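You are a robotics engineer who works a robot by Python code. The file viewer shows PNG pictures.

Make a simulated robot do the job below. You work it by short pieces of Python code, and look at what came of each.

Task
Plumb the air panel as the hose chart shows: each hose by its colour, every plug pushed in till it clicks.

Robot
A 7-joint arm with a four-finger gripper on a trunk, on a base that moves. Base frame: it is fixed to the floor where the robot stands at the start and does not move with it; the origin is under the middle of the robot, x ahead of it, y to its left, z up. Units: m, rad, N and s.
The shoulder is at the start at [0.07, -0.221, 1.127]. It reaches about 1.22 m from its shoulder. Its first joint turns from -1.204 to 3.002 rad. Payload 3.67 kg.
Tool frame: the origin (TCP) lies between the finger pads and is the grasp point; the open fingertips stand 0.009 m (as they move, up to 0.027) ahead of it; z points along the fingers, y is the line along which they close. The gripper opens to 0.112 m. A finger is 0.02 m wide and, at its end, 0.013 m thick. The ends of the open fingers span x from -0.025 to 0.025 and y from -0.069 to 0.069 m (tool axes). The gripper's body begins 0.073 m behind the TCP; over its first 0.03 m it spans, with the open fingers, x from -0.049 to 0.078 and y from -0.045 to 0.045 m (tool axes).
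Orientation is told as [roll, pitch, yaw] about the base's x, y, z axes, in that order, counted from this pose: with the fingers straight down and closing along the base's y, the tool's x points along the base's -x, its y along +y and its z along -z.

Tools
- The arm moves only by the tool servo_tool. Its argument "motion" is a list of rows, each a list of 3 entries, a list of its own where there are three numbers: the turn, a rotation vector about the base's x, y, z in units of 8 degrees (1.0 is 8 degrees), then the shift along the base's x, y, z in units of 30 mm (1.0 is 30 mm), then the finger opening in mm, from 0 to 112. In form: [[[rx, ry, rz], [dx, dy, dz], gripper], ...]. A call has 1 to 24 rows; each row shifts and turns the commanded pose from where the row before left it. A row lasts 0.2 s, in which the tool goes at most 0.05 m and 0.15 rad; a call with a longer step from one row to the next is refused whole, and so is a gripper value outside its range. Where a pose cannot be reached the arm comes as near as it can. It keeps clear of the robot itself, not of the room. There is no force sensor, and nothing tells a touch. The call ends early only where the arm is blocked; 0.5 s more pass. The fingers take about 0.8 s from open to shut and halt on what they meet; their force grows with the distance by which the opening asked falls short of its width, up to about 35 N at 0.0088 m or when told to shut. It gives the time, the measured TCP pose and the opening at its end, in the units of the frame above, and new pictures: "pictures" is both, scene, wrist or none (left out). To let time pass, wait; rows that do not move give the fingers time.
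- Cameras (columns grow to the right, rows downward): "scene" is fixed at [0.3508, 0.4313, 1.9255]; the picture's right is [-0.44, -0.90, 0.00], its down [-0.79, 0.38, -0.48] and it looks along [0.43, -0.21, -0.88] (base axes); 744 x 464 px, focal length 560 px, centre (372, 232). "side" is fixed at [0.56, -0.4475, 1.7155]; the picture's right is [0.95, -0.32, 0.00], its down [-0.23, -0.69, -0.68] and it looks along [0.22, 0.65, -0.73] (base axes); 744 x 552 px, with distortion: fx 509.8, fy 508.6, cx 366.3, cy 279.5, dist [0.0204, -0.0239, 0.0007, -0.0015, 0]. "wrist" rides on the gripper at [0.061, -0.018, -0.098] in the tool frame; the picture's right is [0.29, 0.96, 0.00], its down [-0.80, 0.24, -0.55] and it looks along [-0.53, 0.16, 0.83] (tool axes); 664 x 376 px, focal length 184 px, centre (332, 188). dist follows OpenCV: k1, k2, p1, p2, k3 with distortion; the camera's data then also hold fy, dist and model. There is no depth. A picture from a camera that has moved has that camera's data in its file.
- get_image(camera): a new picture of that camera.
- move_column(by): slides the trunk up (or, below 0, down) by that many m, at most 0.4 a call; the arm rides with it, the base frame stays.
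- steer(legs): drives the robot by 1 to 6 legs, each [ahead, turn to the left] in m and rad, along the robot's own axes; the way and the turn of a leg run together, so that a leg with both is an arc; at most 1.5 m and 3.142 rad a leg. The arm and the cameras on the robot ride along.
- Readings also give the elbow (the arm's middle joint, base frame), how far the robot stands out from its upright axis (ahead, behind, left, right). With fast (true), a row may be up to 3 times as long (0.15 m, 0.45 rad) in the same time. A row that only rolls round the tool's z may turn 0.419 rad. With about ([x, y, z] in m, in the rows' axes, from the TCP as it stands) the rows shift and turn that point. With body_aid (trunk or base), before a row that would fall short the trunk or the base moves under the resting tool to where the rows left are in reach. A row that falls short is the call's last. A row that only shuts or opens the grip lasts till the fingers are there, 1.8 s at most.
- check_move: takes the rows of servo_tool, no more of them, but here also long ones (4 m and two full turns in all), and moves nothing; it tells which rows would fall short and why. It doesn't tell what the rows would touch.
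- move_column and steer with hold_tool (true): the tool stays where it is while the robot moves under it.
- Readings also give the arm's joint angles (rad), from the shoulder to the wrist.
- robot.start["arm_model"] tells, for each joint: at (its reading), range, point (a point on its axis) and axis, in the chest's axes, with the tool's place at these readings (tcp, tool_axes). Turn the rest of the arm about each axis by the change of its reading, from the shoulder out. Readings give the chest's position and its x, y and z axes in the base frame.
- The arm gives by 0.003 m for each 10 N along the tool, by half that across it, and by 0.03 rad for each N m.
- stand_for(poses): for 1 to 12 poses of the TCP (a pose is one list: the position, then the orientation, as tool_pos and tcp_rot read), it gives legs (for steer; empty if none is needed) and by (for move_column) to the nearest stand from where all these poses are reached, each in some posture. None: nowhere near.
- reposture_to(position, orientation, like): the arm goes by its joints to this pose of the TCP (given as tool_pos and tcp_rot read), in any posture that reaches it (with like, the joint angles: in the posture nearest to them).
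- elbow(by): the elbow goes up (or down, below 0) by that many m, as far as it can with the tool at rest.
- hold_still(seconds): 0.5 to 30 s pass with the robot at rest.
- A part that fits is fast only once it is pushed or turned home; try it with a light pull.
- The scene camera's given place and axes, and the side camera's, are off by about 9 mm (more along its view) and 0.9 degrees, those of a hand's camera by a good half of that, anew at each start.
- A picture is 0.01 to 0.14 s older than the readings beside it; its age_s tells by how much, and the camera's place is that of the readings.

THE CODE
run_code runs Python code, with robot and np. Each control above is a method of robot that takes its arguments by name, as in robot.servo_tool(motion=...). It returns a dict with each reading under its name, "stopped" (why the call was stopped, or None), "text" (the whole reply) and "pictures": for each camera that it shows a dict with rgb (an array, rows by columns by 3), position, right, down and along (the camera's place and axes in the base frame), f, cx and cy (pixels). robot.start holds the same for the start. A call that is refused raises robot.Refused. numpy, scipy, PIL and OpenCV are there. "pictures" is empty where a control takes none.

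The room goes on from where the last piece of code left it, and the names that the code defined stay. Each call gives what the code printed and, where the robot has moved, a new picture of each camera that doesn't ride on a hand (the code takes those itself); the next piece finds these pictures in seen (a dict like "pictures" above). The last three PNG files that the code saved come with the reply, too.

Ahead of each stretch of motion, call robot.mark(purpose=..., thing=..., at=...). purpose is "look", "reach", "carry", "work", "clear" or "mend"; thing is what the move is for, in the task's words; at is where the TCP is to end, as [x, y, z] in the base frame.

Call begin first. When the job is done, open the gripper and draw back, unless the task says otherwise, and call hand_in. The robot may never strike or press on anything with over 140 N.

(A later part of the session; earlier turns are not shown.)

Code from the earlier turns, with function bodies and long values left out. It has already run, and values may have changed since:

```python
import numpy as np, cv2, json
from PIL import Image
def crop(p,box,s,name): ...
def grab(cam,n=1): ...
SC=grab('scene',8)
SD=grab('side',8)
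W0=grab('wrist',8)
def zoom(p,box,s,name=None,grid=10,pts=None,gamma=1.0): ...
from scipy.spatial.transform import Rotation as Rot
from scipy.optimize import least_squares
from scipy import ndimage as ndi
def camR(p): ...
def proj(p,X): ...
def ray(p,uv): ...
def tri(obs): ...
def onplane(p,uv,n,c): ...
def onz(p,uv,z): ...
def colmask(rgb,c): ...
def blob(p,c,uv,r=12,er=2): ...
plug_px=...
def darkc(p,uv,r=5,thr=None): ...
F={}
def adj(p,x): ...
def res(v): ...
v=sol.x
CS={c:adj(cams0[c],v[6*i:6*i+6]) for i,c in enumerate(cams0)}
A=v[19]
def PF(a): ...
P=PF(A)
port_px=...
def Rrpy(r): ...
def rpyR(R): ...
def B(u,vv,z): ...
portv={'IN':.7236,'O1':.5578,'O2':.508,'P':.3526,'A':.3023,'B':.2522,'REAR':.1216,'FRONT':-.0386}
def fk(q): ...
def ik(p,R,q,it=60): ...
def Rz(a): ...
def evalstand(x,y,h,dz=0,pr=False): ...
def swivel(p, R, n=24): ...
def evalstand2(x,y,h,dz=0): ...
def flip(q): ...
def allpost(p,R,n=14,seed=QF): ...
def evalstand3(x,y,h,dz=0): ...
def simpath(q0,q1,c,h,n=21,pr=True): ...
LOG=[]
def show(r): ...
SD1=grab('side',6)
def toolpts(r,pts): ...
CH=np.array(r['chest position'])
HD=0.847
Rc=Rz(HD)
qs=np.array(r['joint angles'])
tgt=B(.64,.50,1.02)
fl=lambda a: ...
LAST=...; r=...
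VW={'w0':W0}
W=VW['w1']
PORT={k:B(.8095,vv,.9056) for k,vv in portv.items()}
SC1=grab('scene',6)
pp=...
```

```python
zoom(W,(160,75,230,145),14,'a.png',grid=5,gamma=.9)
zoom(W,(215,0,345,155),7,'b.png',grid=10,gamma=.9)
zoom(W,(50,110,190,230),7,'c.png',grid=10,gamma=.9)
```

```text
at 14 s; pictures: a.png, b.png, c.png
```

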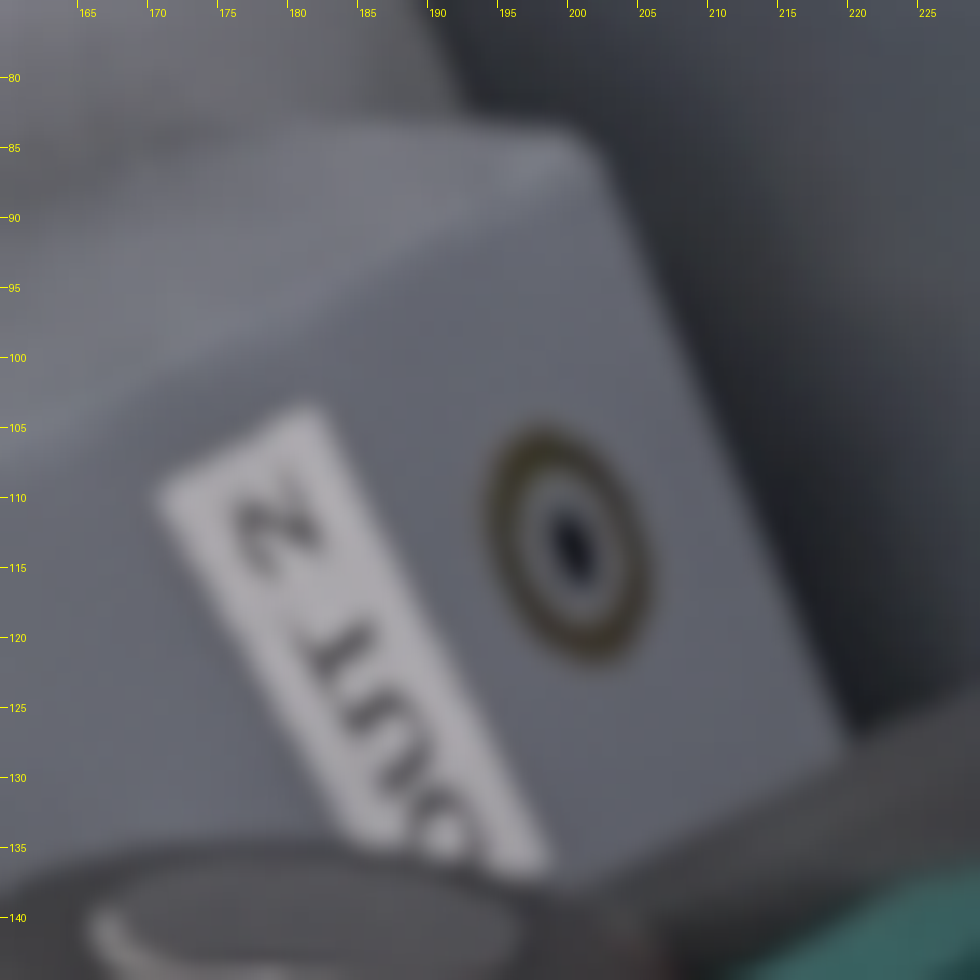

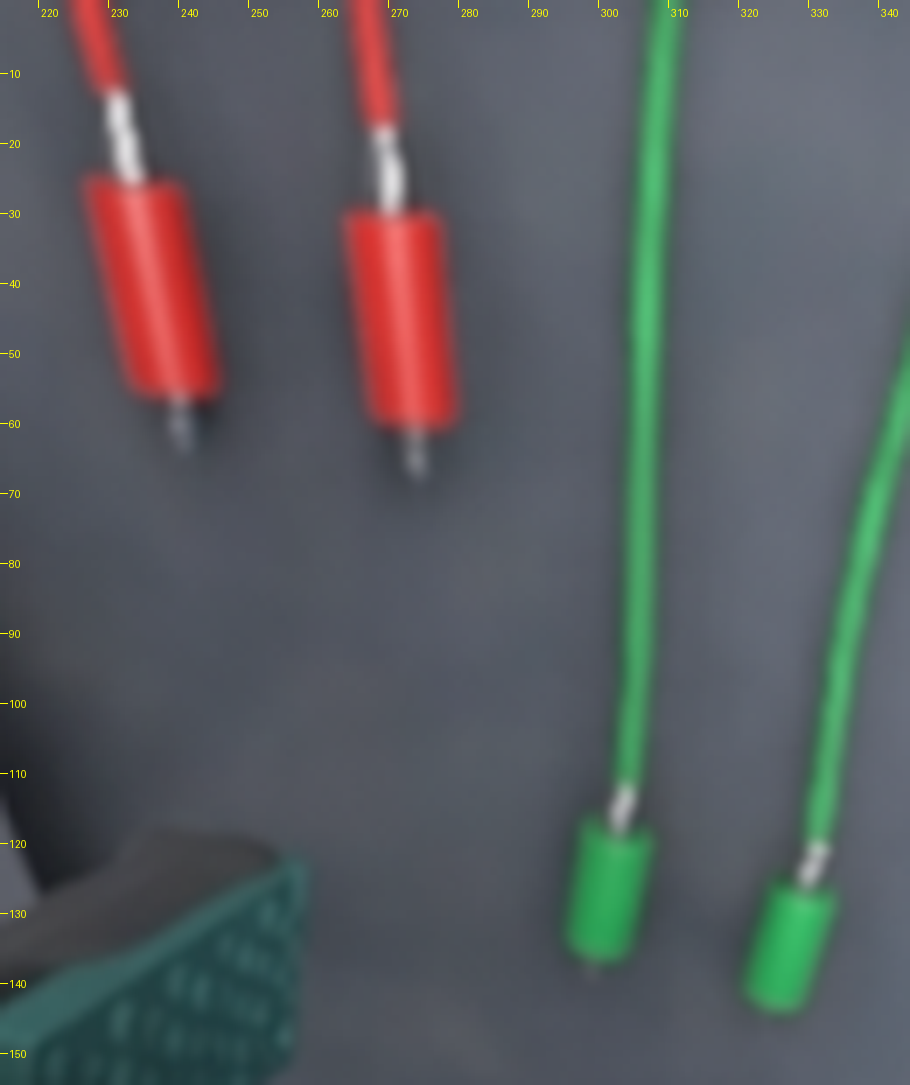

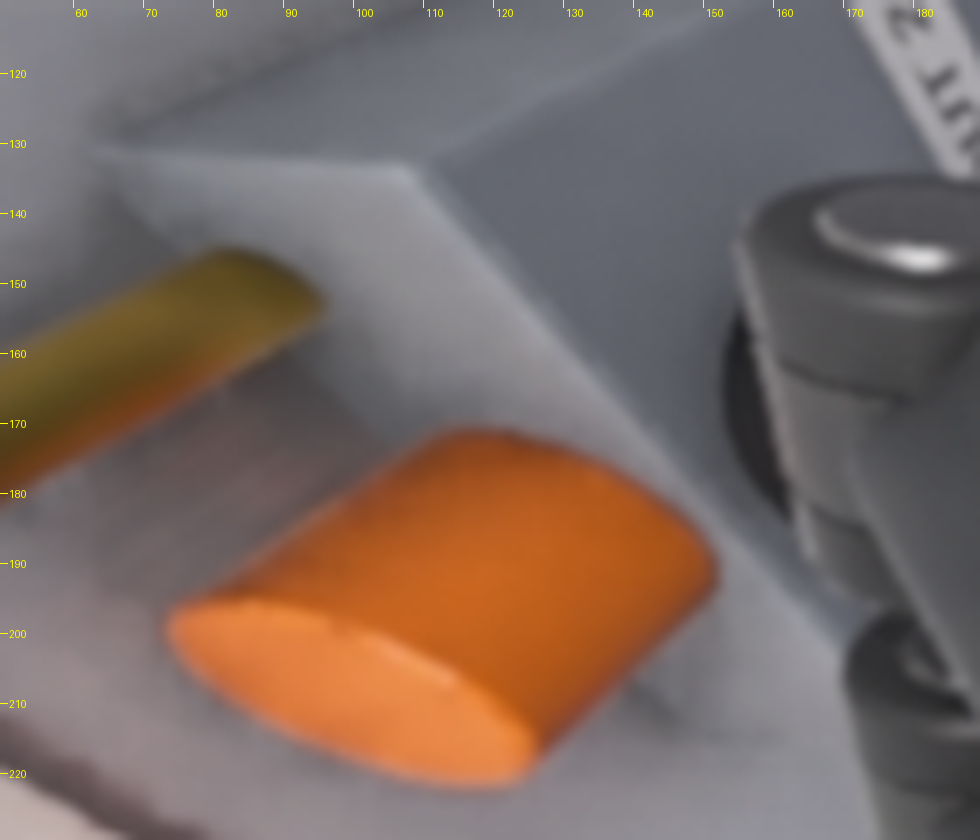

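```python
VW['w1']['tp']=np.array(r['tool_pos']);VW['w1']['tr']=Rrpy(r['tcp_rot'])
VW['w0']['tp']=np.array(robot.start['tool_pos']);VW['w0']['tr']=Rrpy(robot.start['tcp_rot'])
for k in VW:
    w=VW[k]; print(k,w['tr'].T@(w['position']-w['tp']),(camR(w)@w['tr']).ravel())
pp=[[x,y,.009] for x in(-.025,-.005,.005,.025) for y in(-.056,.056)]
zoom(W,(195,105,285,205),10,'a.png',grid=5,gamma=.7,pts=proj(W,toolpts(r,pp)))
zoom(W,(375,160,475,280),9,'b.png',grid=5,gamma=.7,pts=proj(W,toolpts(r,pp)))
print(proj(W,toolpts(r,pp)))
```

```text
w0 [ 0.0608 -0.0172 -0.097 ] [ 0.2874  0.9578  0.0017 -0.7968  0.2401 -0.5545 -0.5314  0.1581  0.8322]
w1 [ 0.0619 -0.0189 -0.0989] [ 0.2865  0.9581 -0.0007 -0.7972  0.238  -0.5549 -0.5314  0.1594  0.8319]
[[245.8416 188.3766]
 [389.6951 221.436 ]
 [247.0466 163.8835]
 [401.882  202.6893]
 [247.7332 149.9256]
 [408.7117 192.1834]
 [249.3182 117.7084]
 [424.166  168.4105]]
at 14 s; pictures: a.png, b.png
```

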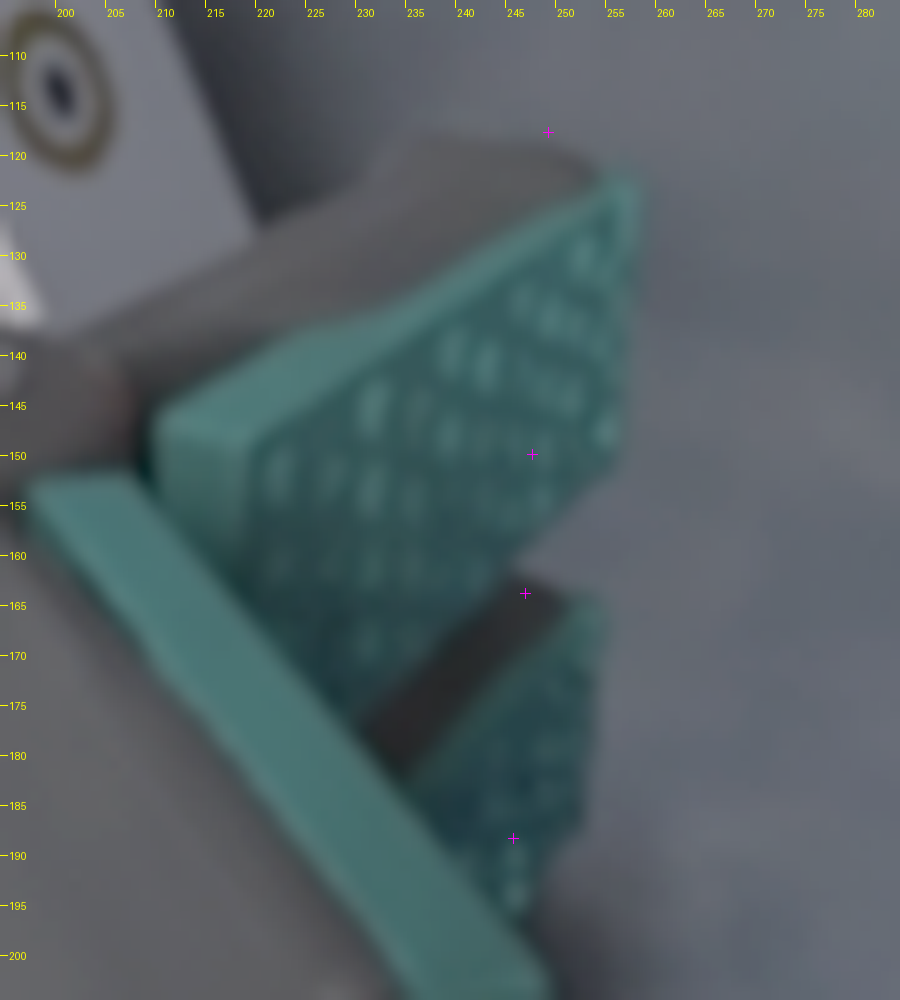

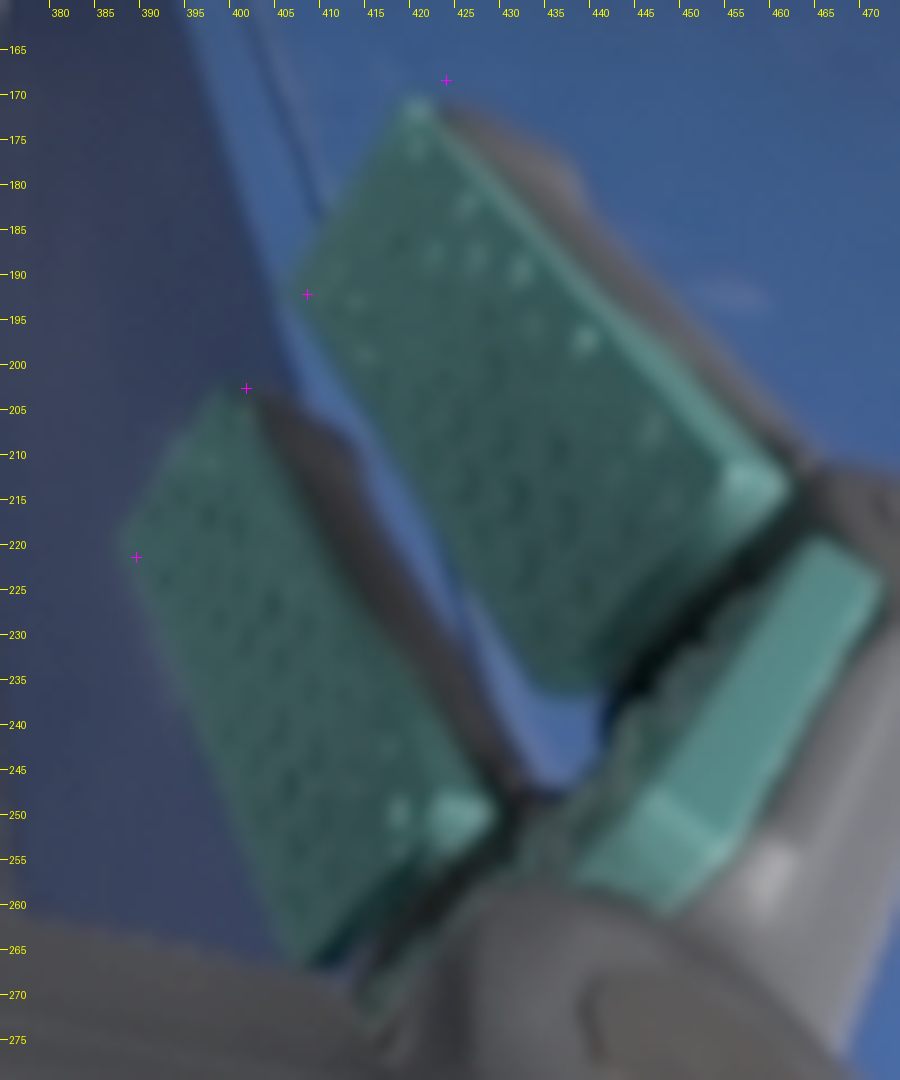

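```python
from scipy.sparse import lil_matrix
CP0=np.array([0.0613,-0.018,-0.098])
CR0=np.array([[0.287,0.958,0.0],[-0.797,0.239,-0.5547],[-0.5314,0.1592,0.832]]); U_,_,V_=np.linalg.svd(CR0); CR0=U_@V_
def meanpose(w):
    # tool pose: mean of tool reading and camera reading
    R2=camR(w).T@CR0; U,_,V=np.linalg.svd(R2+w['tr']); R=U@V
    return (w['tp']+w['position']-R@CP0)/2,R
def wcam(tp,tr,he):
    Rc_=CR0@Rot.from_rotvec(he[:3]).as_matrix().T   # rows in the tool frame
    M=Rc_@tr.T
    return {'position':tp+tr@(CP0+he[3:6]),'right':M[0],'down':M[1],'along':M[2],'f':184.,'cx':332.,'cy':188.}
for k in ('g_far','g_near'): F[k]['w1']=blob(W,'green',{'g_far':(301,127),'g_near':(327,135)}[k],er=3)
for k in ('r_far','r_near'): F[k]['w1']=blob(W,'red',{'r_far':(236,40),'r_near':(272,45)}[k],er=3)
for k,uv in port_px.items(): F['p'+k]={'sc':np.array(uv)}
F['pO2']['w1']=np.array([200.1,113.5]); F['pFRONT']['w0']=np.array([121.3,213.5])
F['pO2']['sd']=np.array([395.3,254.3]);F['pP']['sd']=np.array([406.3,305.5]);F['pB']['sd']=np.array([414.6,345.])
F['reg_br']['w1']=np.array([201.3,84.3]); F['reg_tr']['w1']=np.array([108,133.0]); F['knob']['w1']=np.array([99,208.3])
SIG={'reg_br':1.2,'reg_tr':1.2,'knob':1.2}
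pad_obs=[((.025,-1),(257.7,122.0)),((.005,-1),(256.0,151)),((-.005,-1),(254.8,164)),((-.025,-1),(252.6,187)),((.025,1),(420,170.3)),((.005,1),(405.3,192)),((-.005,1),(399,202.3)),((-.025,1),(387.5,219))]
rSD1={'tool_pos':[0.3533,0.2628,1.1818],'tcp_rot':[0.001,0.001,-0.004]}
fix_obs=[('sd',toolpts(rSD1,[[x,-.069,.009]])[0],uv) for x,uv in zip((.025,.005,-.005,-.025),[(80,264.5),(95,262),(101,260.3),(116,257.8)])]
fix_obs+=[('sc',toolpts(r,[[x,.069,.009]])[0],uv) for x,uv in zip((-.025,-.005,.005,.025),[(288,323.7),(300,324.5),(306,325.3),(318,326)])]
fix_obs+=[('sc',toolpts(r,[[0,0,-.2215]])[0],(322.5,226.5))]
BA={}
def bundle(pr=True):
    global CS,HE,A,P,PT3,PORT,ZP,UF,WC
    names=list(F); views=[k for k in VW if any(k in F[n] for n in names)]
    mp={k:meanpose(VW[k]) for k in views}
    nv=len(views); o1=25; o2=o1+6*nv
    def cams(x):
        cs={'sc':adj(SC,x[0:6]),'sd':adj(SD,x[6:12])}
        for i,k in enumerate(views):
            d=x[o1+6*i:o1+6*i+6]; cs[k]=wcam(mp[k][0]+d[3:],Rot.from_rotvec(d[:3]).as_matrix()@mp[k][1],x[12:18])
        return cs
    byc={}
    for j,n in enumerate(names):
        for c,uv in F[n].items(): byc.setdefault(c,[]).append((j,uv,SIG.get(n,.35 if n[0]=='p' and c[0]=='w' else .5)))
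    byc={c:(np.array([a[0] for a in l]),np.array([a[1] for a in l],float),np.array([a[2] for a in l])) for c,l in byc.items()}
    ipl=[j for j,n in enumerate(names) if n in plug_px or n.startswith('q')]; idot=[j for j,n in enumerate(names) if n[0]=='d']; ipan=idot+[j for j,n in enumerate(names) if n.endswith('_c')]; ipo=[j for j,n in enumerate(names) if n[0]=='p']
    iface=[j for j,n in enumerate(names) if n[0]=='f']; icor=[j for j,n in enumerate(names) if n[:4] in('reg_','val_')]
    def res(x):
        cs=cams(x); X=x[o2:].reshape(-1,3); zp,a,dp,df,zport,padz,pady=x[18:25]; n=np.array([np.cos(a),np.sin(a),0]); r=[]
        for c,(j,uv,s) in byc.items(): r.append(((proj(cs[c],X[j])-uv)/s[:,None]).ravel())
        r+=[(X[ipl,2]-zp)/.0004,(X[ipan]@n-dp)/.0004,(X[idot,2]-X[idot,2].mean())/.0005,(X[ipo]@n-df)/.0002,(X[ipo,2]-zport)/.0002,(X[icor]@n-df)/.001,(X[iface]@n-df)/.0004]
        cw=wcam(np.zeros(3),np.eye(3),x[12:18])
        r.append((proj(cw,np.array([[p[0],p[1]*pady,padz] for p,_ in pad_obs]))-np.array([u for _,u in pad_obs])).ravel()/.8)
        r.append([(padz-.009)/.002,(pady-.056)/.001])
        for c,X_,uv in fix_obs: r.append((proj(cs[c],X_)[0]-uv)/1.5)
        for i,s in enumerate((1,1,.6)): r+=[x[6*i:6*i+3]/(.0095*s),x[6*i+3:6*i+6]/(.007*s)]
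        d=x[o1:o2].reshape(-1,6); r+=[d[:,:3].ravel()/.0015,d[:,3:].ravel()/.0006]
        return np.concatenate(r)
    x0=np.r_[BA.get('g',np.r_[v[:12],np.zeros(6),.852,A,.8427,.8095,.9056,.009,.056]),np.zeros(6*nv)]
    cs=cams(np.r_[x0,0]); X0=[]
    for n in names:
        if n in BA.get('X',{}): X0.append(BA['X'][n])
        elif len(F[n])>1: X0.append(tri([(cs[c],uv) for c,uv in F[n].items()])[0])
        else:
            c,uv=list(F[n].items())[0]; X0.append(onz(cs[c],uv,x0[18]) if n[0]=='q' else onplane(cs[c],uv,P[0],x0[21]))
    sol=least_squares(res,np.r_[x0,np.ravel(X0)],x_scale=.001,loss='soft_l1',f_scale=2.); x=sol.x
    cs=cams(x); CS={'sc':cs['sc'],'sd':cs['sd']}; WC=cs; HE=x[12:18]; A=x[19]; P=PF(A); ZP=x[18]; UF=x[21]
    PT3=dict(zip(names,x[o2:].reshape(-1,3))); BA['g']=x[:25]; BA['X']=PT3
    PORT={n[1:]:PT3[n] for n in names if n[0]=='p'}
    sd=np.sqrt(np.diag(np.linalg.inv(sol.jac.T@sol.jac))); BA['sd']=sd; BA['d']=dict(zip(views,x[o1:o2].reshape(-1,6)))
    if pr:
        print('cost',round(sol.cost,1),len(sol.fun)-len(x),'he',HE,'+-',sd[12:18]); print('zp,a,panel,face,zport,padz,pady',x[18:25],'+-',sd[18:25])
        for n in names:
            e={c:np.round(proj(cs[c],PT3[n])[0]-uv,1) for c,uv in F[n].items()}
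            bad={c:x_.tolist() for c,x_ in e.items() if np.abs(x_).max()>.9}
            if n[0] in 'pq' or n in plug_px or bad: j=names.index(n); print(n,P@PT3[n],'+-',np.round(sd[o2+3*j:o2+3*j+3]*1e3,1),bad)
bundle(); print(BA['g'][:12]); print([np.round(proj(CS[c],X_)[0]-uv,1) for c,X_,uv in fix_obs])
```

```text
cost 16.8 129 he [ 0.0057  0.0086 -0.0068  0.0035 -0.0031 -0.0071] +- [0.0025 0.0028 0.0024 0.0006 0.0005 0.0016]
zp,a,panel,face,zport,padz,pady [ 0.8554 -0.2094  0.8374  0.8032  0.9073  0.011   0.0561] +- [0.0021 0.0033 0.0022 0.0021 0.0022 0.0017 0.0005]
g_far [0.6978 0.5368 0.8554] +- [1.1 1.1 2.1] {}
g_near [0.6594 0.5468 0.8554] +- [1.  1.1 2.1] {}
r_far [0.7611 0.4378 0.8554] +- [1.2 1.  2.2] {}
r_near [0.7217 0.4406 0.8553] +- [1.1 0.9 2.1] {}
b_far [0.6849 0.276  0.8554] +- [1.3 1.2 2.1] {}
b_near [0.6445 0.2751 0.8555] +- [1.2 1.2 2.1] {}
y_far [0.7472 0.0221 0.8553] +- [1.8 1.7 2.1] {}
y_near [0.7072 0.0212 0.8553] +- [1.8 1.7 2.2] {}
pIN [0.8033 0.7154 0.9074] +- [1.6 1.7 2.2] {}
pO1 [0.8033 0.5505 0.9074] +- [1.4 1.5 2.2] {}
pO2 [0.8032 0.5006 0.9073] +- [1.4 1.  2.2] {}
pP [0.8032 0.3465 0.9074] +- [1.4 1.3 2.2] {}
pA [0.8032 0.2962 0.9073] +- [1.4 1.5 2.2] {}
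pB [0.8032 0.2462 0.9073] +- [1.5 1.3 2.2] {}
pREAR [0.8032 0.1164 0.9073] +- [1.7 1.8 2.2] {}
pFRONT [ 0.8033 -0.0437  0.9073] +- [2.1 2.  2.2] {}
[-0.0009  0.013  -0.0086 -0.0011 -0.0085 -0.0059  0.0042 -0.0022  0.0041  0.0031 -0.0038  0.    ]
[array([0.3, 0.4]), array([-0.3,  0. ]), array([0.8, 0.3]), array([-0.1, -0.1]), array([-0. ,  0.3]), array([-0.1,  0.5]), array([-0.2,  0.2]), array([-0.4,  0.5]), array([ 0.5, -0.6])]
at 14 s; pictures: none, as the robot has not moved
```

```python
from scipy.interpolate import PchipInterpolator
CMD={'p':np.array([0.7310,0.3535,1.02]),'R':Rrpy([0,-.2,-0.2128+1.3]),'g':112.}
CMD['p']=PF(v[19]).T@np.array([.64,.50,1.02]); CMD['R']=Rrpy([0,-.2,v[19]+1.3])
def plan(wps,vmax=.036,wmax=.13,nmin=2,gdone=.7):
    # wps: list of (pos,R,gap); one smooth path through them, eased at both ends
    ps=np.array([CMD['p']]+[w[0] for w in wps]); Rs=[CMD['R']]+[w[1] for w in wps]; gs=[CMD['g']]+[w[2] for w in wps]
    rv=np.array([Rot.from_matrix(R@Rs[0].T).as_rotvec() for R in Rs])
    c=[0]
    for i in range(1,len(ps)): c.append(c[-1]+max(np.linalg.norm(ps[i]-ps[i-1])/vmax,Rot.from_matrix(Rs[i]@Rs[i-1].T).magnitude()/wmax,1e-3))
    c=np.array(c); f=PchipInterpolator(c,np.c_[ps,rv]) ; n=max(nmin,int(np.ceil(c[-1]))+1)
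    while True:
        w=np.ones(n); 
        if n>2: w[0]=.55;w[-1]=.4
        if n>5: w[-2]=.8
        s=np.cumsum(w)/w.sum()*c[-1]; Y=f(s); rows=[];p=ps[0];R=Rs[0];ok=True
        for y,si in zip(Y,s):
            Rn=Rot.from_rotvec(y[3:]).as_matrix()@Rs[0]; dr=Rot.from_matrix(Rn@R.T).as_rotvec(); dp=y[:3]-p
            if np.linalg.norm(dp)>.049 or np.linalg.norm(dr)>.148: ok=False
            i=min(np.searchsorted(c,si-1e-9),len(c)-1); t=min(1,(si-c[i-1])/(c[i]-c[i-1])/gdone)
            rows.append([fl(dr/np.radians(8)),fl(dp/.03),float(gs[i-1]+(gs[i]-gs[i-1])*t)]); p=y[:3];R=Rn
        if ok: return rows
        n+=1
def run(rows):
    global LAST
    for i in range(0,len(rows),24):
        rr=rows[i:i+24]; r=robot.servo_tool(motion=rr)
        for w,d,g in rr:
            CMD['p']=CMD['p']+np.array(d)*.03; CMD['R']=Rot.from_rotvec(np.array(w)*np.radians(8)).as_matrix()@CMD['R']; CMD['g']=g
        LAST=r; LOG.append((dict(CMD),r))
        if r['stopped']: print(r['text']); break
    show(r); print('   meas-cmd uvz mm',np.round(P@(np.array(r['tool_pos'])-CMD['p'])*1e3,1),'rot',np.round(P@Rot.from_matrix(Rrpy(r['tcp_rot'])@CMD['R'].T).as_rotvec(),4))
    return r
def go(wps,check=True,**k):
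    rows=plan(wps,**k)
    if check:
        t=robot.check_move(motion=rows[:24])['text']; print(len(rows),'rows:',t[:300])
        if 'short' in t and 'no row' not in t.lower() and 'none' not in t.lower(): return None
    return run(rows)
def snap(name,n=6):
    w=grab('wrist',n); w['tp']=np.array(LAST['tool_pos']); w['tr']=Rrpy(LAST['tcp_rot']); w['cmd']=dict(CMD); VW[name]=w
    tp,tr=meanpose(w); c=wcam(tp,tr,HE); c['rgb']=w['rgb']; print(name,'meanpose-cmd uvz mm',np.round(P@(tp-CMD['p'])*1e3,1)); return c
# direction of the plug from its ends in the scene picture
a=onz(CS['sc'],(279.5,296),ZP);b=onz(CS['sc'],(301.5,296),ZP); print(np.degrees(np.arctan2(*(a-b)[[1,0]])),np.linalg.norm(a-b))
a=onz(WC['w1'],(299,138.5),ZP);b=onz(WC['w1'],(304,112),ZP); print(np.degrees(np.arctan2(*(a-b)[[1,0]])),np.linalg.norm(a-b))
yaw=np.arctan2(*(a-b)[[1,0]]); d=np.array([np.cos(yaw),np.sin(yaw),0])
gp=PT3['g_far']-.019*d; gp[2]=ZP+.022
rows=plan([(gp+[0,0,.045],Rrpy([0,0,yaw]),34)]); print(robot.check_move(motion=rows)['text'])
```

```text
63.86338134085131 0.044526345691593375
62.87698376941145 0.04309865965399909
every row is in reach
at 14 s; pictures: scene, side
```

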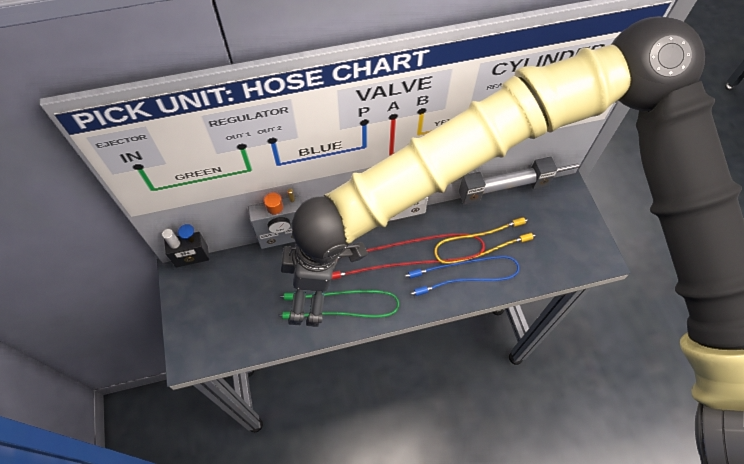

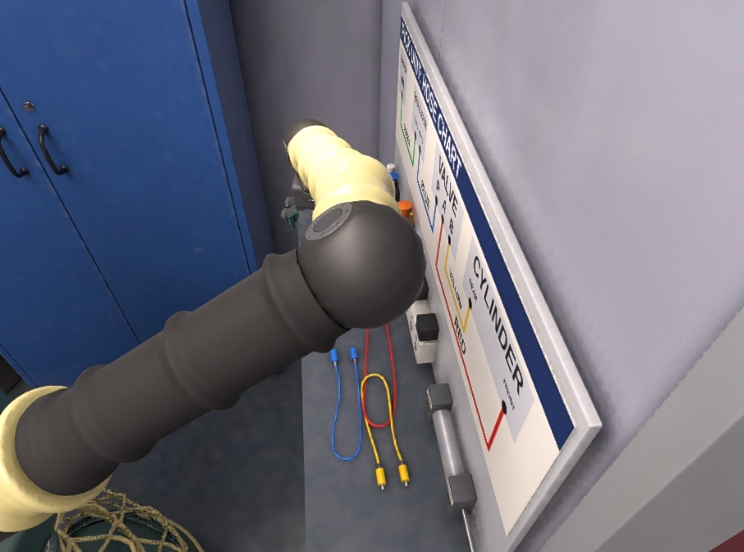

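```python
def go(wps,**k):
    rows=plan(wps,**k); t=robot.check_move(motion=rows[:24])['text']
    if t!='every row is in reach': print(t); raise RuntimeError('not in reach')
    print(len(rows),'rows'); return run(rows)
yaw=np.radians(63.4)
robot.mark(purpose='reach',thing='green hose plug',at=fl(gp))
r=go([(gp+[0,0,.035],Rrpy([0,0,yaw]),36)])
W=snap('w2')
zoom(W,(0,0,664,376),2.2,'a.png',grid=50,gamma=.8,pts=proj(W,np.array(list(PORT.values())+[PT3[k] for k in plug_px])))
```

```text
5 rows
t 15.8 uvz [0.6915 0.5188 0.9128] rpy [0.004, 0.001, 1.103] gap 0.0358 q [2.206, 0.73, 0.607, 1.649, -1.086, -1.084, 0.309] elbow [0.683 0.087 1.342] stopped None
   meas-cmd uvz mm [-1.4  0.3  0.4] rot [ 0.      0.0041 -0.0035]
w2 meanpose-cmd uvz mm [-0.5 -0.7 -0.3]
at 16 s; pictures: scene, side, a.png
```

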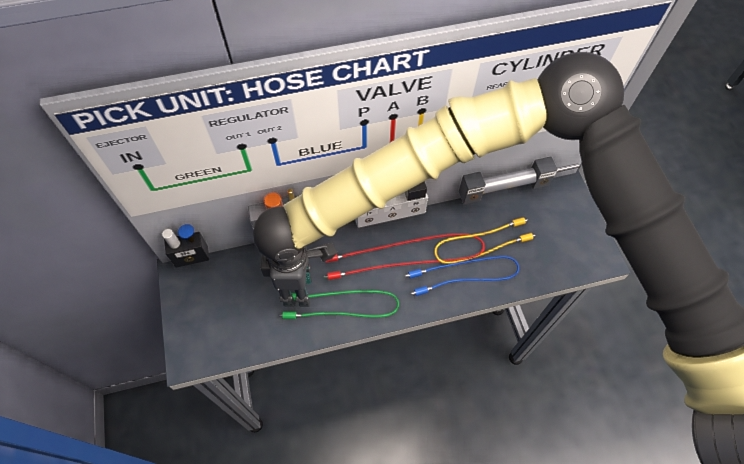

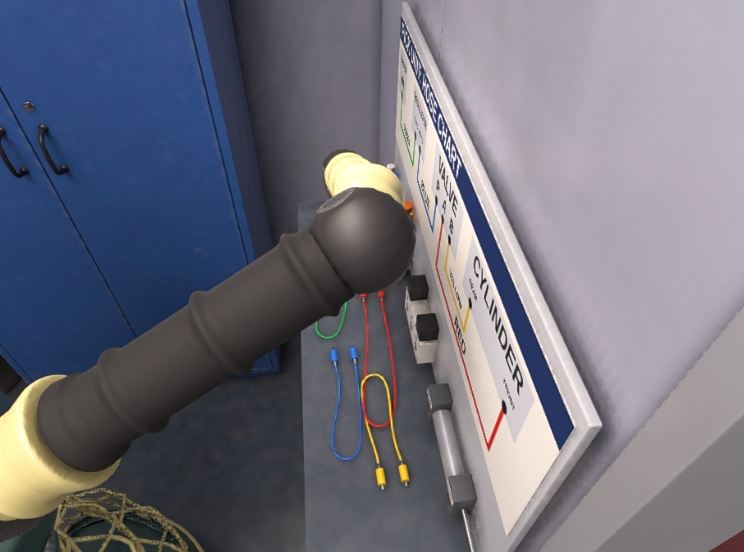

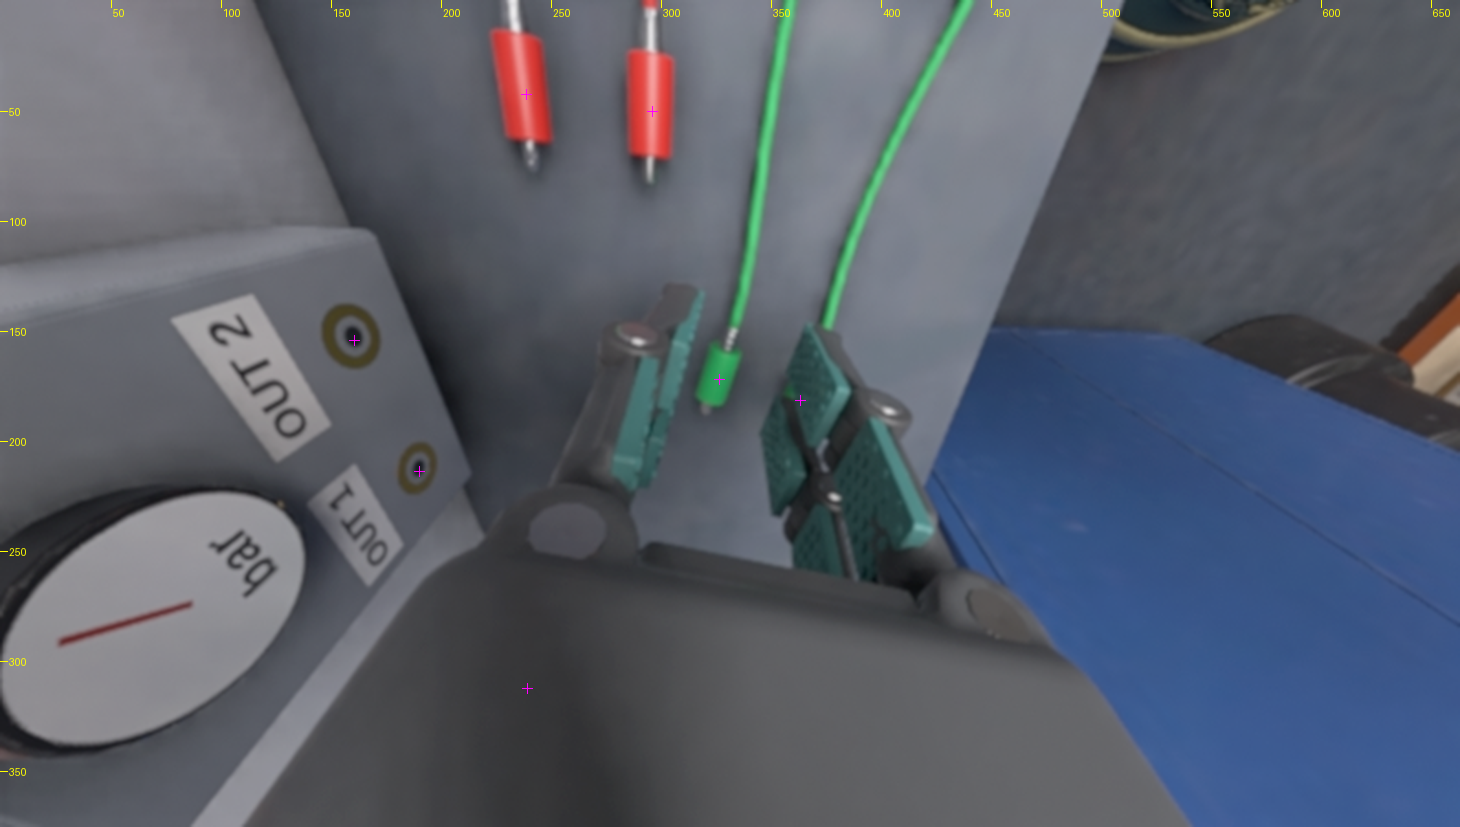

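```python
from scipy.optimize import minimize
from scipy.spatial import ConvexHull
def rectify(c,X,half=.014,st=.0002):
    g=np.arange(-half,half+st/2,st); a,b=np.meshgrid(g,g)
    pts=X-a.reshape(-1,1)*P[1]-b.reshape(-1,1)*P[2]; uv=proj(c,pts)
    im=np.stack([ndi.map_coordinates(c['rgb'][...,i].astype(float),[uv[:,1],uv[:,0]],order=3,mode='nearest') for i in range(3)],-1).reshape(len(g),len(g),3)
    return im,a,b
def ringfit(c,X,ri=.0052,ro=.0088,mask=None):
    im,a,b=rectify(c,X); f=(im[...,0]+im[...,1])/2-im[...,2]; f=f/(im.sum(2)/3+30)
    def cost(x):
        rr=np.hypot(a-x[0]*1e-3,b-x[1]*1e-3); t=1/(1+np.exp(-(rr-ri)/.0005))/(1+np.exp((rr-ro)/.0005)); w=(np.hypot(a-x[0]*1e-3,b-x[1]*1e-3)<.0115)
        if mask is not None: w=w&mask(a,b)
        return -np.corrcoef(t[w],f[w])[0,1]
    best=min([(cost([i,j]),i,j) for i in(-3,-1.5,0,1.5,3) for j in(-3,-1.5,0,1.5,3)])
    s=minimize(cost,best[1:],method='Nelder-Mead',options={'xatol':.01,'fatol':1e-5,'initial_simplex':np.array(best[1:])+np.array([[0,0],[.6,0],[0,.6]])})
    Xn=X-s.x[0]*1e-3*P[1]-s.x[1]*1e-3*P[2]
    return proj(c,Xn)[0],Xn,-s.fun,im
def colscore(rgb,col):
    r_,g_,b_=[rgb[...,i].astype(float) for i in range(3)]; s=(r_+g_+b_)/3+25
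    return {'green':(g_-(r_+b_)/2),'red':(r_-(g_+b_)/2),'blue':(b_-r_),'yellow':((r_+g_)/2-b_)}[col]
PL,PR=.028,.007
def cylpts(cn,d,L=None,R=None,n=24):
    L=L or PL;R=R or PR
    e1=np.cross(d,[0,0,1.]) if abs(d[2])<.9 else np.cross(d,[1.,0,0]);e1/=np.linalg.norm(e1);e2=np.cross(d,e1);t=np.linspace(0,2*np.pi,n,endpoint=False)
    ring=R*(np.outer(np.cos(t),e1)+np.outer(np.sin(t),e2)); return np.r_[cn+d*L/2+ring,cn-d*L/2+ring]
def sil(uv,xx,yy,bl=.6):
    eq=ConvexHull(uv).equations; D=(eq[:,0,None,None]*xx+eq[:,1,None,None]*yy+eq[:,2,None,None]).max(0); return 1/(1+np.exp(np.clip(D/bl,-30,30)))
def plugfit(c,col,cn,yaw,free=False,z=None):
    z=ZP if z is None else z
    uv=proj(c,cylpts(cn,np.array([np.cos(yaw),np.sin(yaw),0]))); lo=np.maximum(uv.min(0)-9,0).astype(int); hi=np.minimum(uv.max(0)+10,c['rgb'].shape[1::-1]).astype(int)
    yy,xx=np.mgrid[lo[1]:hi[1],lo[0]:hi[0]]; f=colscore(c['rgb'][lo[1]:hi[1],lo[0]:hi[0]],col); bg=np.percentile(f,25); f=np.clip((f-bg)/(0.8*(np.percentile(f,93)-bg)),0,1)
    def rs(x):
        C=np.array([cn[0]+x[0]*1e-3,cn[1]+x[1]*1e-3,z]); y=yaw+x[2]*.05
        return (sil(proj(c,cylpts(C,np.array([np.cos(y),np.sin(y),0]),*( (PL+x[3]*1e-3,PR+x[4]*1e-3) if free else ()))),xx,yy)-f).ravel()
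    s=least_squares(rs,np.zeros(5 if free else 3)+.01,diff_step=None,loss='soft_l1',f_scale=.3); x=s.x
    C=np.array([cn[0]+x[0]*1e-3,cn[1]+x[1]*1e-3,z]); 
    if free: print('  L,R',PL+x[3]*1e-3,PR+x[4]*1e-3)
    return C,yaw+x[2]*.05,proj(c,C)[0]
def cam(k): c=dict(WC[k]) if k in WC else wcam(*meanpose(VW[k]),HE); c['rgb']=VW[k]['rgb']; return c
ims=[]
for k,n in (('w1','O2'),('w2','O2'),('w2','O1')):
    uv,Xn,q,im=ringfit(cam(k),PORT[n]); F['p'+n][k]=uv; print(k,n,uv,P@Xn,q); ims.append(im)
Image.fromarray(np.clip(np.hstack(ims)*1.6,0,255).astype(np.uint8)).resize((141*9,141*3)).save('a.png')
for k,n,y0 in (('w1','r_far',1.3),('w1','r_near',1.3),('w1','g_far',1.1),('w1','g_near',1.1),('w2','r_far',1.3),('w2','r_near',1.3),('w2','g_far',1.1)):
    C,y,uv=plugfit(cam(k),plug_px[n][0],PT3[n],y0,free=True); print(k,n,P@C,np.degrees(y),uv,F[n].get(k)); F[n][k]=uv
F['reg_br']['w2']=np.array([170,104.0])
bundle()
zoom(W,(280,115,400,245),8,'b.png',gamma=.8)
```

```text
w1 O2 [200.2382 113.655 ] [0.8032 0.5008 0.907 ] 0.8945508603046523
w2 O2 [160.102  152.5641] [0.8032 0.4994 0.9072] 0.9525180458440051
w2 O1 [189.6944 212.2891] [0.8033 0.549  0.9072] 0.9519598434064689
  L,R 0.02580234120084439 0.007349851264383164
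w1 r_far [0.7613 0.4382 0.8554] 73.69035112873856 [236.7755  41.111 ] [236.8278  40.6733]
  L,R 0.026087290125074946 0.007332756397081591
w1 r_near [0.7217 0.4409 0.8554] 74.24062628848365 [272.1975  45.4326] [272.09    45.0972]
  L,R 0.023515618735292045 0.0077517298317786405
w1 g_far [0.6977 0.5369 0.8554] 63.00326432588074 [301.2455 127.1978] [301.2701 127.2512]
  L,R 0.023286253308100194 0.007764906476145508
w1 g_near [0.6592 0.5471 0.8554] 62.6926220290088 [327.0706 134.8676] [326.8333 135.0111]
  L,R 0.02608722119434297 0.006944996306817842
w2 r_far [0.7618 0.437  0.8554] 74.06226474567772 [237.6996  40.846 ] None
  L,R 0.026070919887506303 0.0070486035051092015
w2 r_near [0.7222 0.4399 0.8554] 73.76480564591435 [295.5019  48.9109] None
  L,R 0.023139211674431604 0.007076368581252156
w2 g_far [0.6983 0.5354 0.8554] 62.960802332002615 [326.0416 170.5447] None
cost 17.6 141 he [ 0.0064  0.0098 -0.0058  0.0033 -0.0029 -0.0076] +- [0.0024 0.0024 0.0023 0.0006 0.0005 0.0015]
zp,a,panel,face,zport,padz,pady [ 0.8552 -0.2097  0.8377  0.8035  0.9071  0.0105  0.056 ] +- [0.0018 0.0032 0.002  0.0019 0.0018 0.0016 0.0005]
g_far [0.698  0.5365 0.8551] +- [0.7 0.9 1.8] {}
g_near [0.6594 0.5465 0.8552] +- [0.8 1.  1.8] {}
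r_far [0.7617 0.4376 0.8552] +- [0.8 0.8 1.8] {}
r_near [0.7219 0.4404 0.8551] +- [0.7 0.7 1.8] {}
b_far [0.685  0.2757 0.8552] +- [1.2 1.1 1.8] {}
b_near [0.6447 0.2748 0.8553] +- [1.1 1.1 1.8] {}
y_far [0.7474 0.0215 0.8551] +- [1.7 1.4 1.8] {}
y_near [0.7074 0.0206 0.8551] +- [1.6 1.5 1.8] {}
pIN [0.8036 0.7153 0.9071] +- [1.3 1.6 1.8] {}
pO1 [0.8035 0.5502 0.9071] +- [1.1 1.  1.8] {}
pO2 [0.8035 0.5004 0.9071] +- [1.  0.8 1.8] {}
pP [0.8035 0.3462 0.9071] +- [1.1 1.2 1.8] {}
pA [0.8035 0.2958 0.9071] +- [1.2 1.4 1.8] {}
pB [0.8035 0.2458 0.9071] +- [1.3 1.2 1.8] {}
pREAR [0.8035 0.1159 0.9071] +- [1.5 1.6 1.8] {}
pFRONT [ 0.8036 -0.0445  0.9071] +- [1.9 1.8 1.8] {}
at 16 s; pictures: a.png, b.png
```

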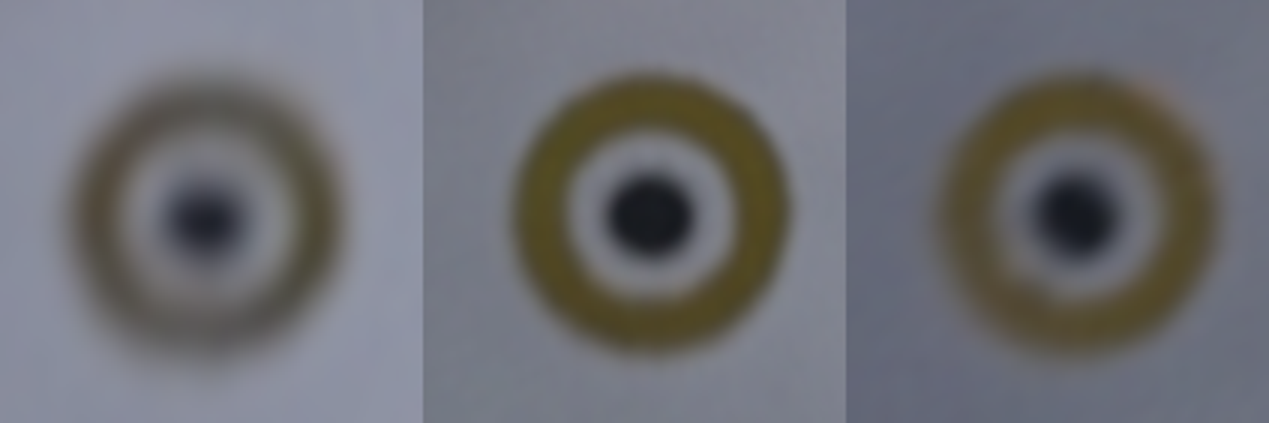

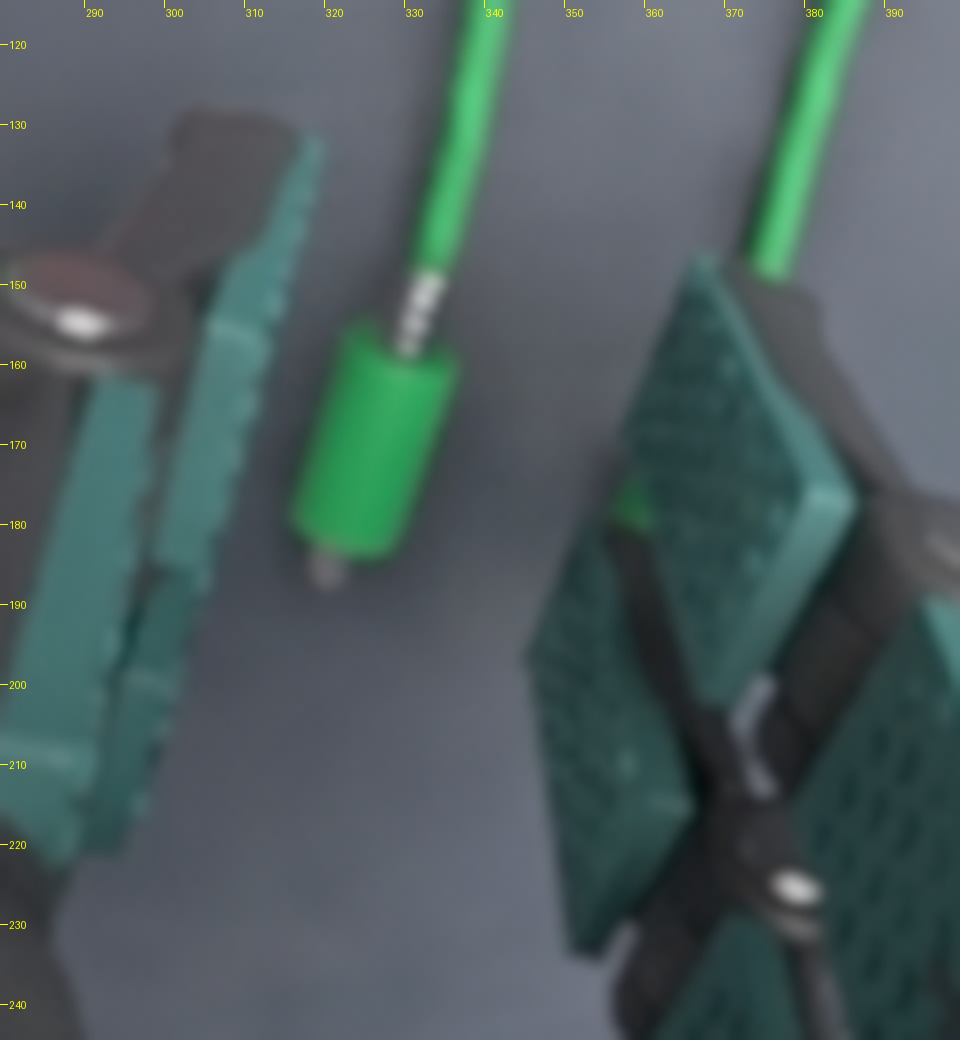

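```python
PL=.026
CT=wcam(np.zeros(3),np.eye(3),HE)
for uv,x in (((319.3,131.3),.025),((367,146.3),.025),((344.8,196),-.025),((356.5,171),.005)):
    print(onplane(CT,uv,[1,0,0],x))
c=cam('w2')
for nm,uv,z in (('tip',(319.8,187.8),ZP),('front top',(322,182.8),ZP+.007),('rear top',(330.3,158.8),ZP+.007),('ferrule end',(333,148.5),ZP+.002)):
    X=onz(c,uv,z); print(nm,P@X,(X-PT3['g_far'])@d)
for nm,uv,z in (('tip',(295,83),ZP),('front',(294.8,72),ZP+.007),('rear',(295.8,23),ZP+.007)):
    X=onz(c,uv,z); print(nm,P@X,(X-PT3['r_near'])@np.array([np.cos(1.29),np.sin(1.29),0]))
print(BA['d'])
zoom(c,(210,0,320,95),10,'a.png',gamma=.8)
```

```text
[ 0.025  -0.0185  0.0284]
[0.025  0.0187 0.0273]
[-0.025   0.0187  0.0298]
[0.005  0.0176 0.0232]
tip [0.7041 0.5572 0.8552] 0.021544066032133477
front top [0.7016 0.5466 0.8622] 0.010671296678765377
rear top [0.6943 0.5205 0.8622] -0.01642440477810986
ferrule end [0.6921 0.5124 0.8572] -0.02476880842079028
tip [0.7237 0.4616 0.8552] 0.021184033554475366
front [0.7222 0.4542 0.8622] 0.013745585943562158
rear [0.7198 0.4276 0.8622] -0.012971686464334251
{'w0': array([ 0.0002,  0.0004,  0.0001, -0.0001,  0.0001, -0.0001]), 'w1': array([-0.0007, -0.0003,  0.    ,  0.0002, -0.0004, -0.    ]), 'w2': array([ 0.0002, -0.    ,  0.    , -0.0001,  0.0005,  0.0001])}
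at 16 s; pictures: a.png
```

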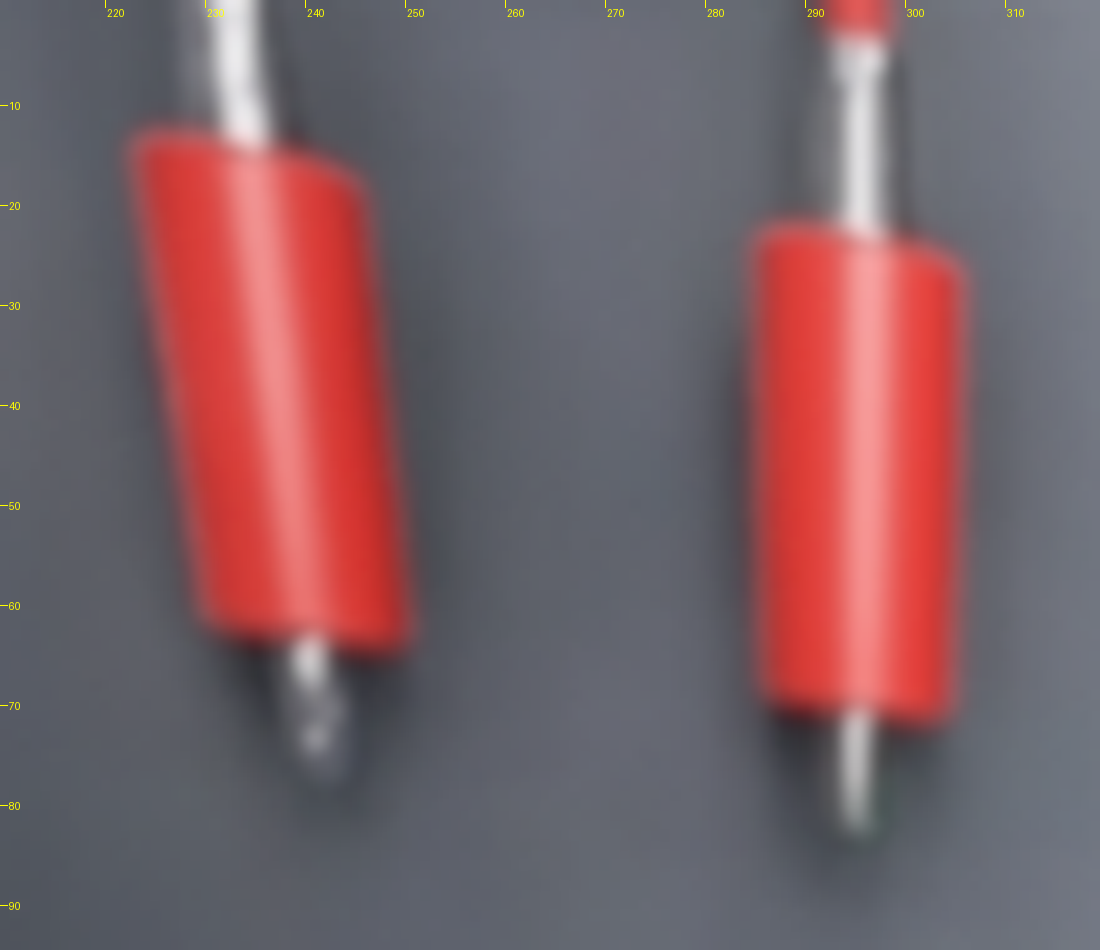

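```python
def plugsil(c,C,dv,xx,yy,L=None,R=None,bl=.6):
    pts=cylpts(C,dv,L,R); uv=proj(c,pts); s=sil(uv,xx,yy,bl); t=(c['position']-C)@dv; h=(L or PL)/2
    if t>h+.004: s=s*(1-sil(uv[:24],xx,yy,bl))
    if t<-h-.004: s=s*(1-sil(uv[24:],xx,yy,bl))
    return s
def plugfit(c,col,cn,yaw,free=False,z=None):
    z=ZP if z is None else z
    uv=proj(c,cylpts(cn,np.array([np.cos(yaw),np.sin(yaw),0]))); m=9 if c['f']<300 else 5; lo=np.maximum(uv.min(0)-m,0).astype(int); hi=np.minimum(uv.max(0)+m+1,c['rgb'].shape[1::-1]).astype(int)
    yy,xx=np.mgrid[lo[1]:hi[1],lo[0]:hi[0]]; f=colscore(c['rgb'][lo[1]:hi[1],lo[0]:hi[0]],col); bg=np.percentile(f,25); f=np.clip((f-bg)/(0.85*(np.percentile(f,94)-bg)),0,1)
    def rs(x):
        C=np.array([cn[0]+x[0]*1e-3,cn[1]+x[1]*1e-3,z]); y=yaw+x[2]*.05
        return (plugsil(c,C,np.array([np.cos(y),np.sin(y),0]),xx,yy,*( (PL+x[3]*1e-3,PR+x[4]*1e-3) if free else ()))-f).ravel()
    s=least_squares(rs,np.zeros(5 if free else 3)+.01,loss='soft_l1',f_scale=.3); x=s.x
    C=np.array([cn[0]+x[0]*1e-3,cn[1]+x[1]*1e-3,z]); 
    if free: print('  L,R',round(PL+x[3]*1e-3,4),round(PR+x[4]*1e-3,4),end=' ')
    return C,yaw+x[2]*.05,proj(c,C)[0]
def fcam(k,p=None):
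    c=dict(CS[k]); c['rgb']=(p or {'sc':SC,'sd':SD}[k])['rgb']; return c
YAW={'g_far':1.1,'g_near':1.1,'r_far':1.3,'r_near':1.3,'b_far':1.36,'b_near':1.36,'y_far':-1.78,'y_near':-1.78}
for k,n in [('sc',n) for n in plug_px]+[('sd',n) for n in plug_px]+[('w1','r_far'),('w1','r_near'),('w1','g_far'),('w1','g_near'),('w2','r_far'),('w2','r_near'),('w2','g_far')]:
    C,y,uv=plugfit(cam(k) if k[0]=='w' else fcam(k),plug_px[n][0],PT3[n],YAW[n],free=True); print(k,n,P@C,round(np.degrees(y),1),uv-F[n][k]); F[n][k]=uv
bundle()
```

```text
L,R 0.0273 0.0073 sc g_far [0.6975 0.535  0.8552] 63.3 [ 0.8358 -0.1018]
  L,R 0.0274 0.0072 sc g_near [0.6589 0.545  0.8552] 63.3 [ 0.5339 -0.0755]
  L,R 0.028 0.0076 sc r_far [0.7616 0.438  0.8552] 74.5 [-0.3839 -0.2095]
  L,R 0.0281 0.0076 sc r_near [0.7218 0.4407 0.8552] 74.6 [-0.1975 -0.1451]
  L,R 0.0263 0.0075 sc b_far [0.6848 0.2774 0.8552] 79.4 [-0.7864  0.1952]
  L,R 0.0262 0.0076 sc b_near [0.6448 0.2765 0.8552] 80.5 [-1.0473  0.1347]
  L,R 0.0287 0.0079 sc y_far [0.7471 0.025  0.8552] -99.7 [-1.3795  0.3897]
  L,R 0.0291 0.0078 sc y_near [0.7073 0.0233 0.8552] -99.4 [-0.9947  0.2365]
  L,R 0.0332 0.0078 sd g_far [0.6967 0.5298 0.8552] 64.1 [-0.5634  1.8272]
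  L,R 0.0331 0.0079 sd g_near [0.6577 0.5395 0.8552] 63.8 [-0.6842  1.6992]
  L,R 0.0318 0.0076 sd r_far [0.7615 0.4319 0.8552] 73.7 [0.1596 1.9229]
  L,R 0.0324 0.0077 sd r_near [0.7217 0.4345 0.8552] 74.3 [-0.0908  2.0937]
  L,R 0.029 0.0074 sd b_far [0.685  0.2726 0.8552] 80.4 [0.0851 1.5602]
  L,R 0.0294 0.0075 sd b_near [0.645  0.2712 0.8552] 80.6 [0.2964 1.9687]
  L,R 0.0284 0.0072 sd y_far [0.7476 0.0195 0.8552] -99.3 [0.2001 1.0655]
  L,R 0.0284 0.0073 sd y_near [0.7078 0.018  0.8552] -99.7 [0.4225 1.3645]
  L,R 0.0267 0.0072 w1 r_far [0.7616 0.4372 0.8552] 73.7 [-0.122  -0.5453]
  L,R 0.027 0.0072 w1 r_near [0.7218 0.44   0.8552] 74.3 [-0.062 -0.552]
  L,R 0.0292 0.0074 w1 g_far [0.6971 0.5338 0.8552] 63.0 [ 0.3301 -1.7762]
  L,R 0.029 0.0073 w1 g_near [0.6586 0.5441 0.8552] 63.1 [ 0.5052 -1.7086]
  L,R 0.0261 0.0069 w2 r_far [0.7617 0.4376 0.8552] 74.0 [-0.0029 -0.0115]
  L,R 0.0261 0.007 w2 r_near [0.7219 0.4404 0.8552] 73.7 [ 0.0085 -0.0127]
  L,R 0.0278 0.0069 w2 g_far [0.6974 0.5342 0.8552] 63.2 [ 0.6502 -1.9537]
cost 25.3 141 he [ 0.0085  0.0111 -0.0053  0.0034 -0.0026 -0.0083] +- [0.0025 0.0024 0.0023 0.0006 0.0005 0.0015]
zp,a,panel,face,zport,padz,pady [ 0.8532 -0.2102  0.8376  0.8029  0.9083  0.0103  0.0562] +- [0.0018 0.0032 0.002  0.0019 0.0018 0.0016 0.0005]
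g_far [0.6974 0.5352 0.8532] +- [0.7 0.9 1.8] {}
g_near [0.6586 0.5452 0.8532] +- [0.8 0.9 1.8] {}
r_far [0.7627 0.4373 0.8531] +- [0.8 0.8 1.8] {}
r_near [0.7223 0.4401 0.853 ] +- [0.7 0.7 1.8] {}
b_far [0.6855 0.2756 0.8532] +- [1.2 1.1 1.8] {}
b_near [0.6454 0.2746 0.8531] +- [1.1 1.1 1.8] {}
y_far [0.7481 0.0216 0.8532] +- [1.7 1.5 1.8] {}
y_near [0.7082 0.0206 0.8531] +- [1.6 1.5 1.8] {}
pIN [0.8029 0.7151 0.9083] +- [1.3 1.6 1.8] {}
pO1 [0.8029 0.5499 0.9083] +- [1.1 1.  1.8] {}
pO2 [0.8029 0.5002 0.9083] +- [1.  0.8 1.8] {}
pP [0.8029 0.3463 0.9083] +- [1.1 1.2 1.8] {}
pA [0.8029 0.2955 0.9083] +- [1.2 1.4 1.8] {}
pB [0.8029 0.2459 0.9083] +- [1.3 1.2 1.8] {}
pREAR [0.8029 0.1154 0.9083] +- [1.6 1.6 1.8] {}
pFRONT [ 0.8029 -0.045   0.9083] +- [1.9 1.8 1.8] {}
at 16 s; pictures: none, as the robot has not moved
```

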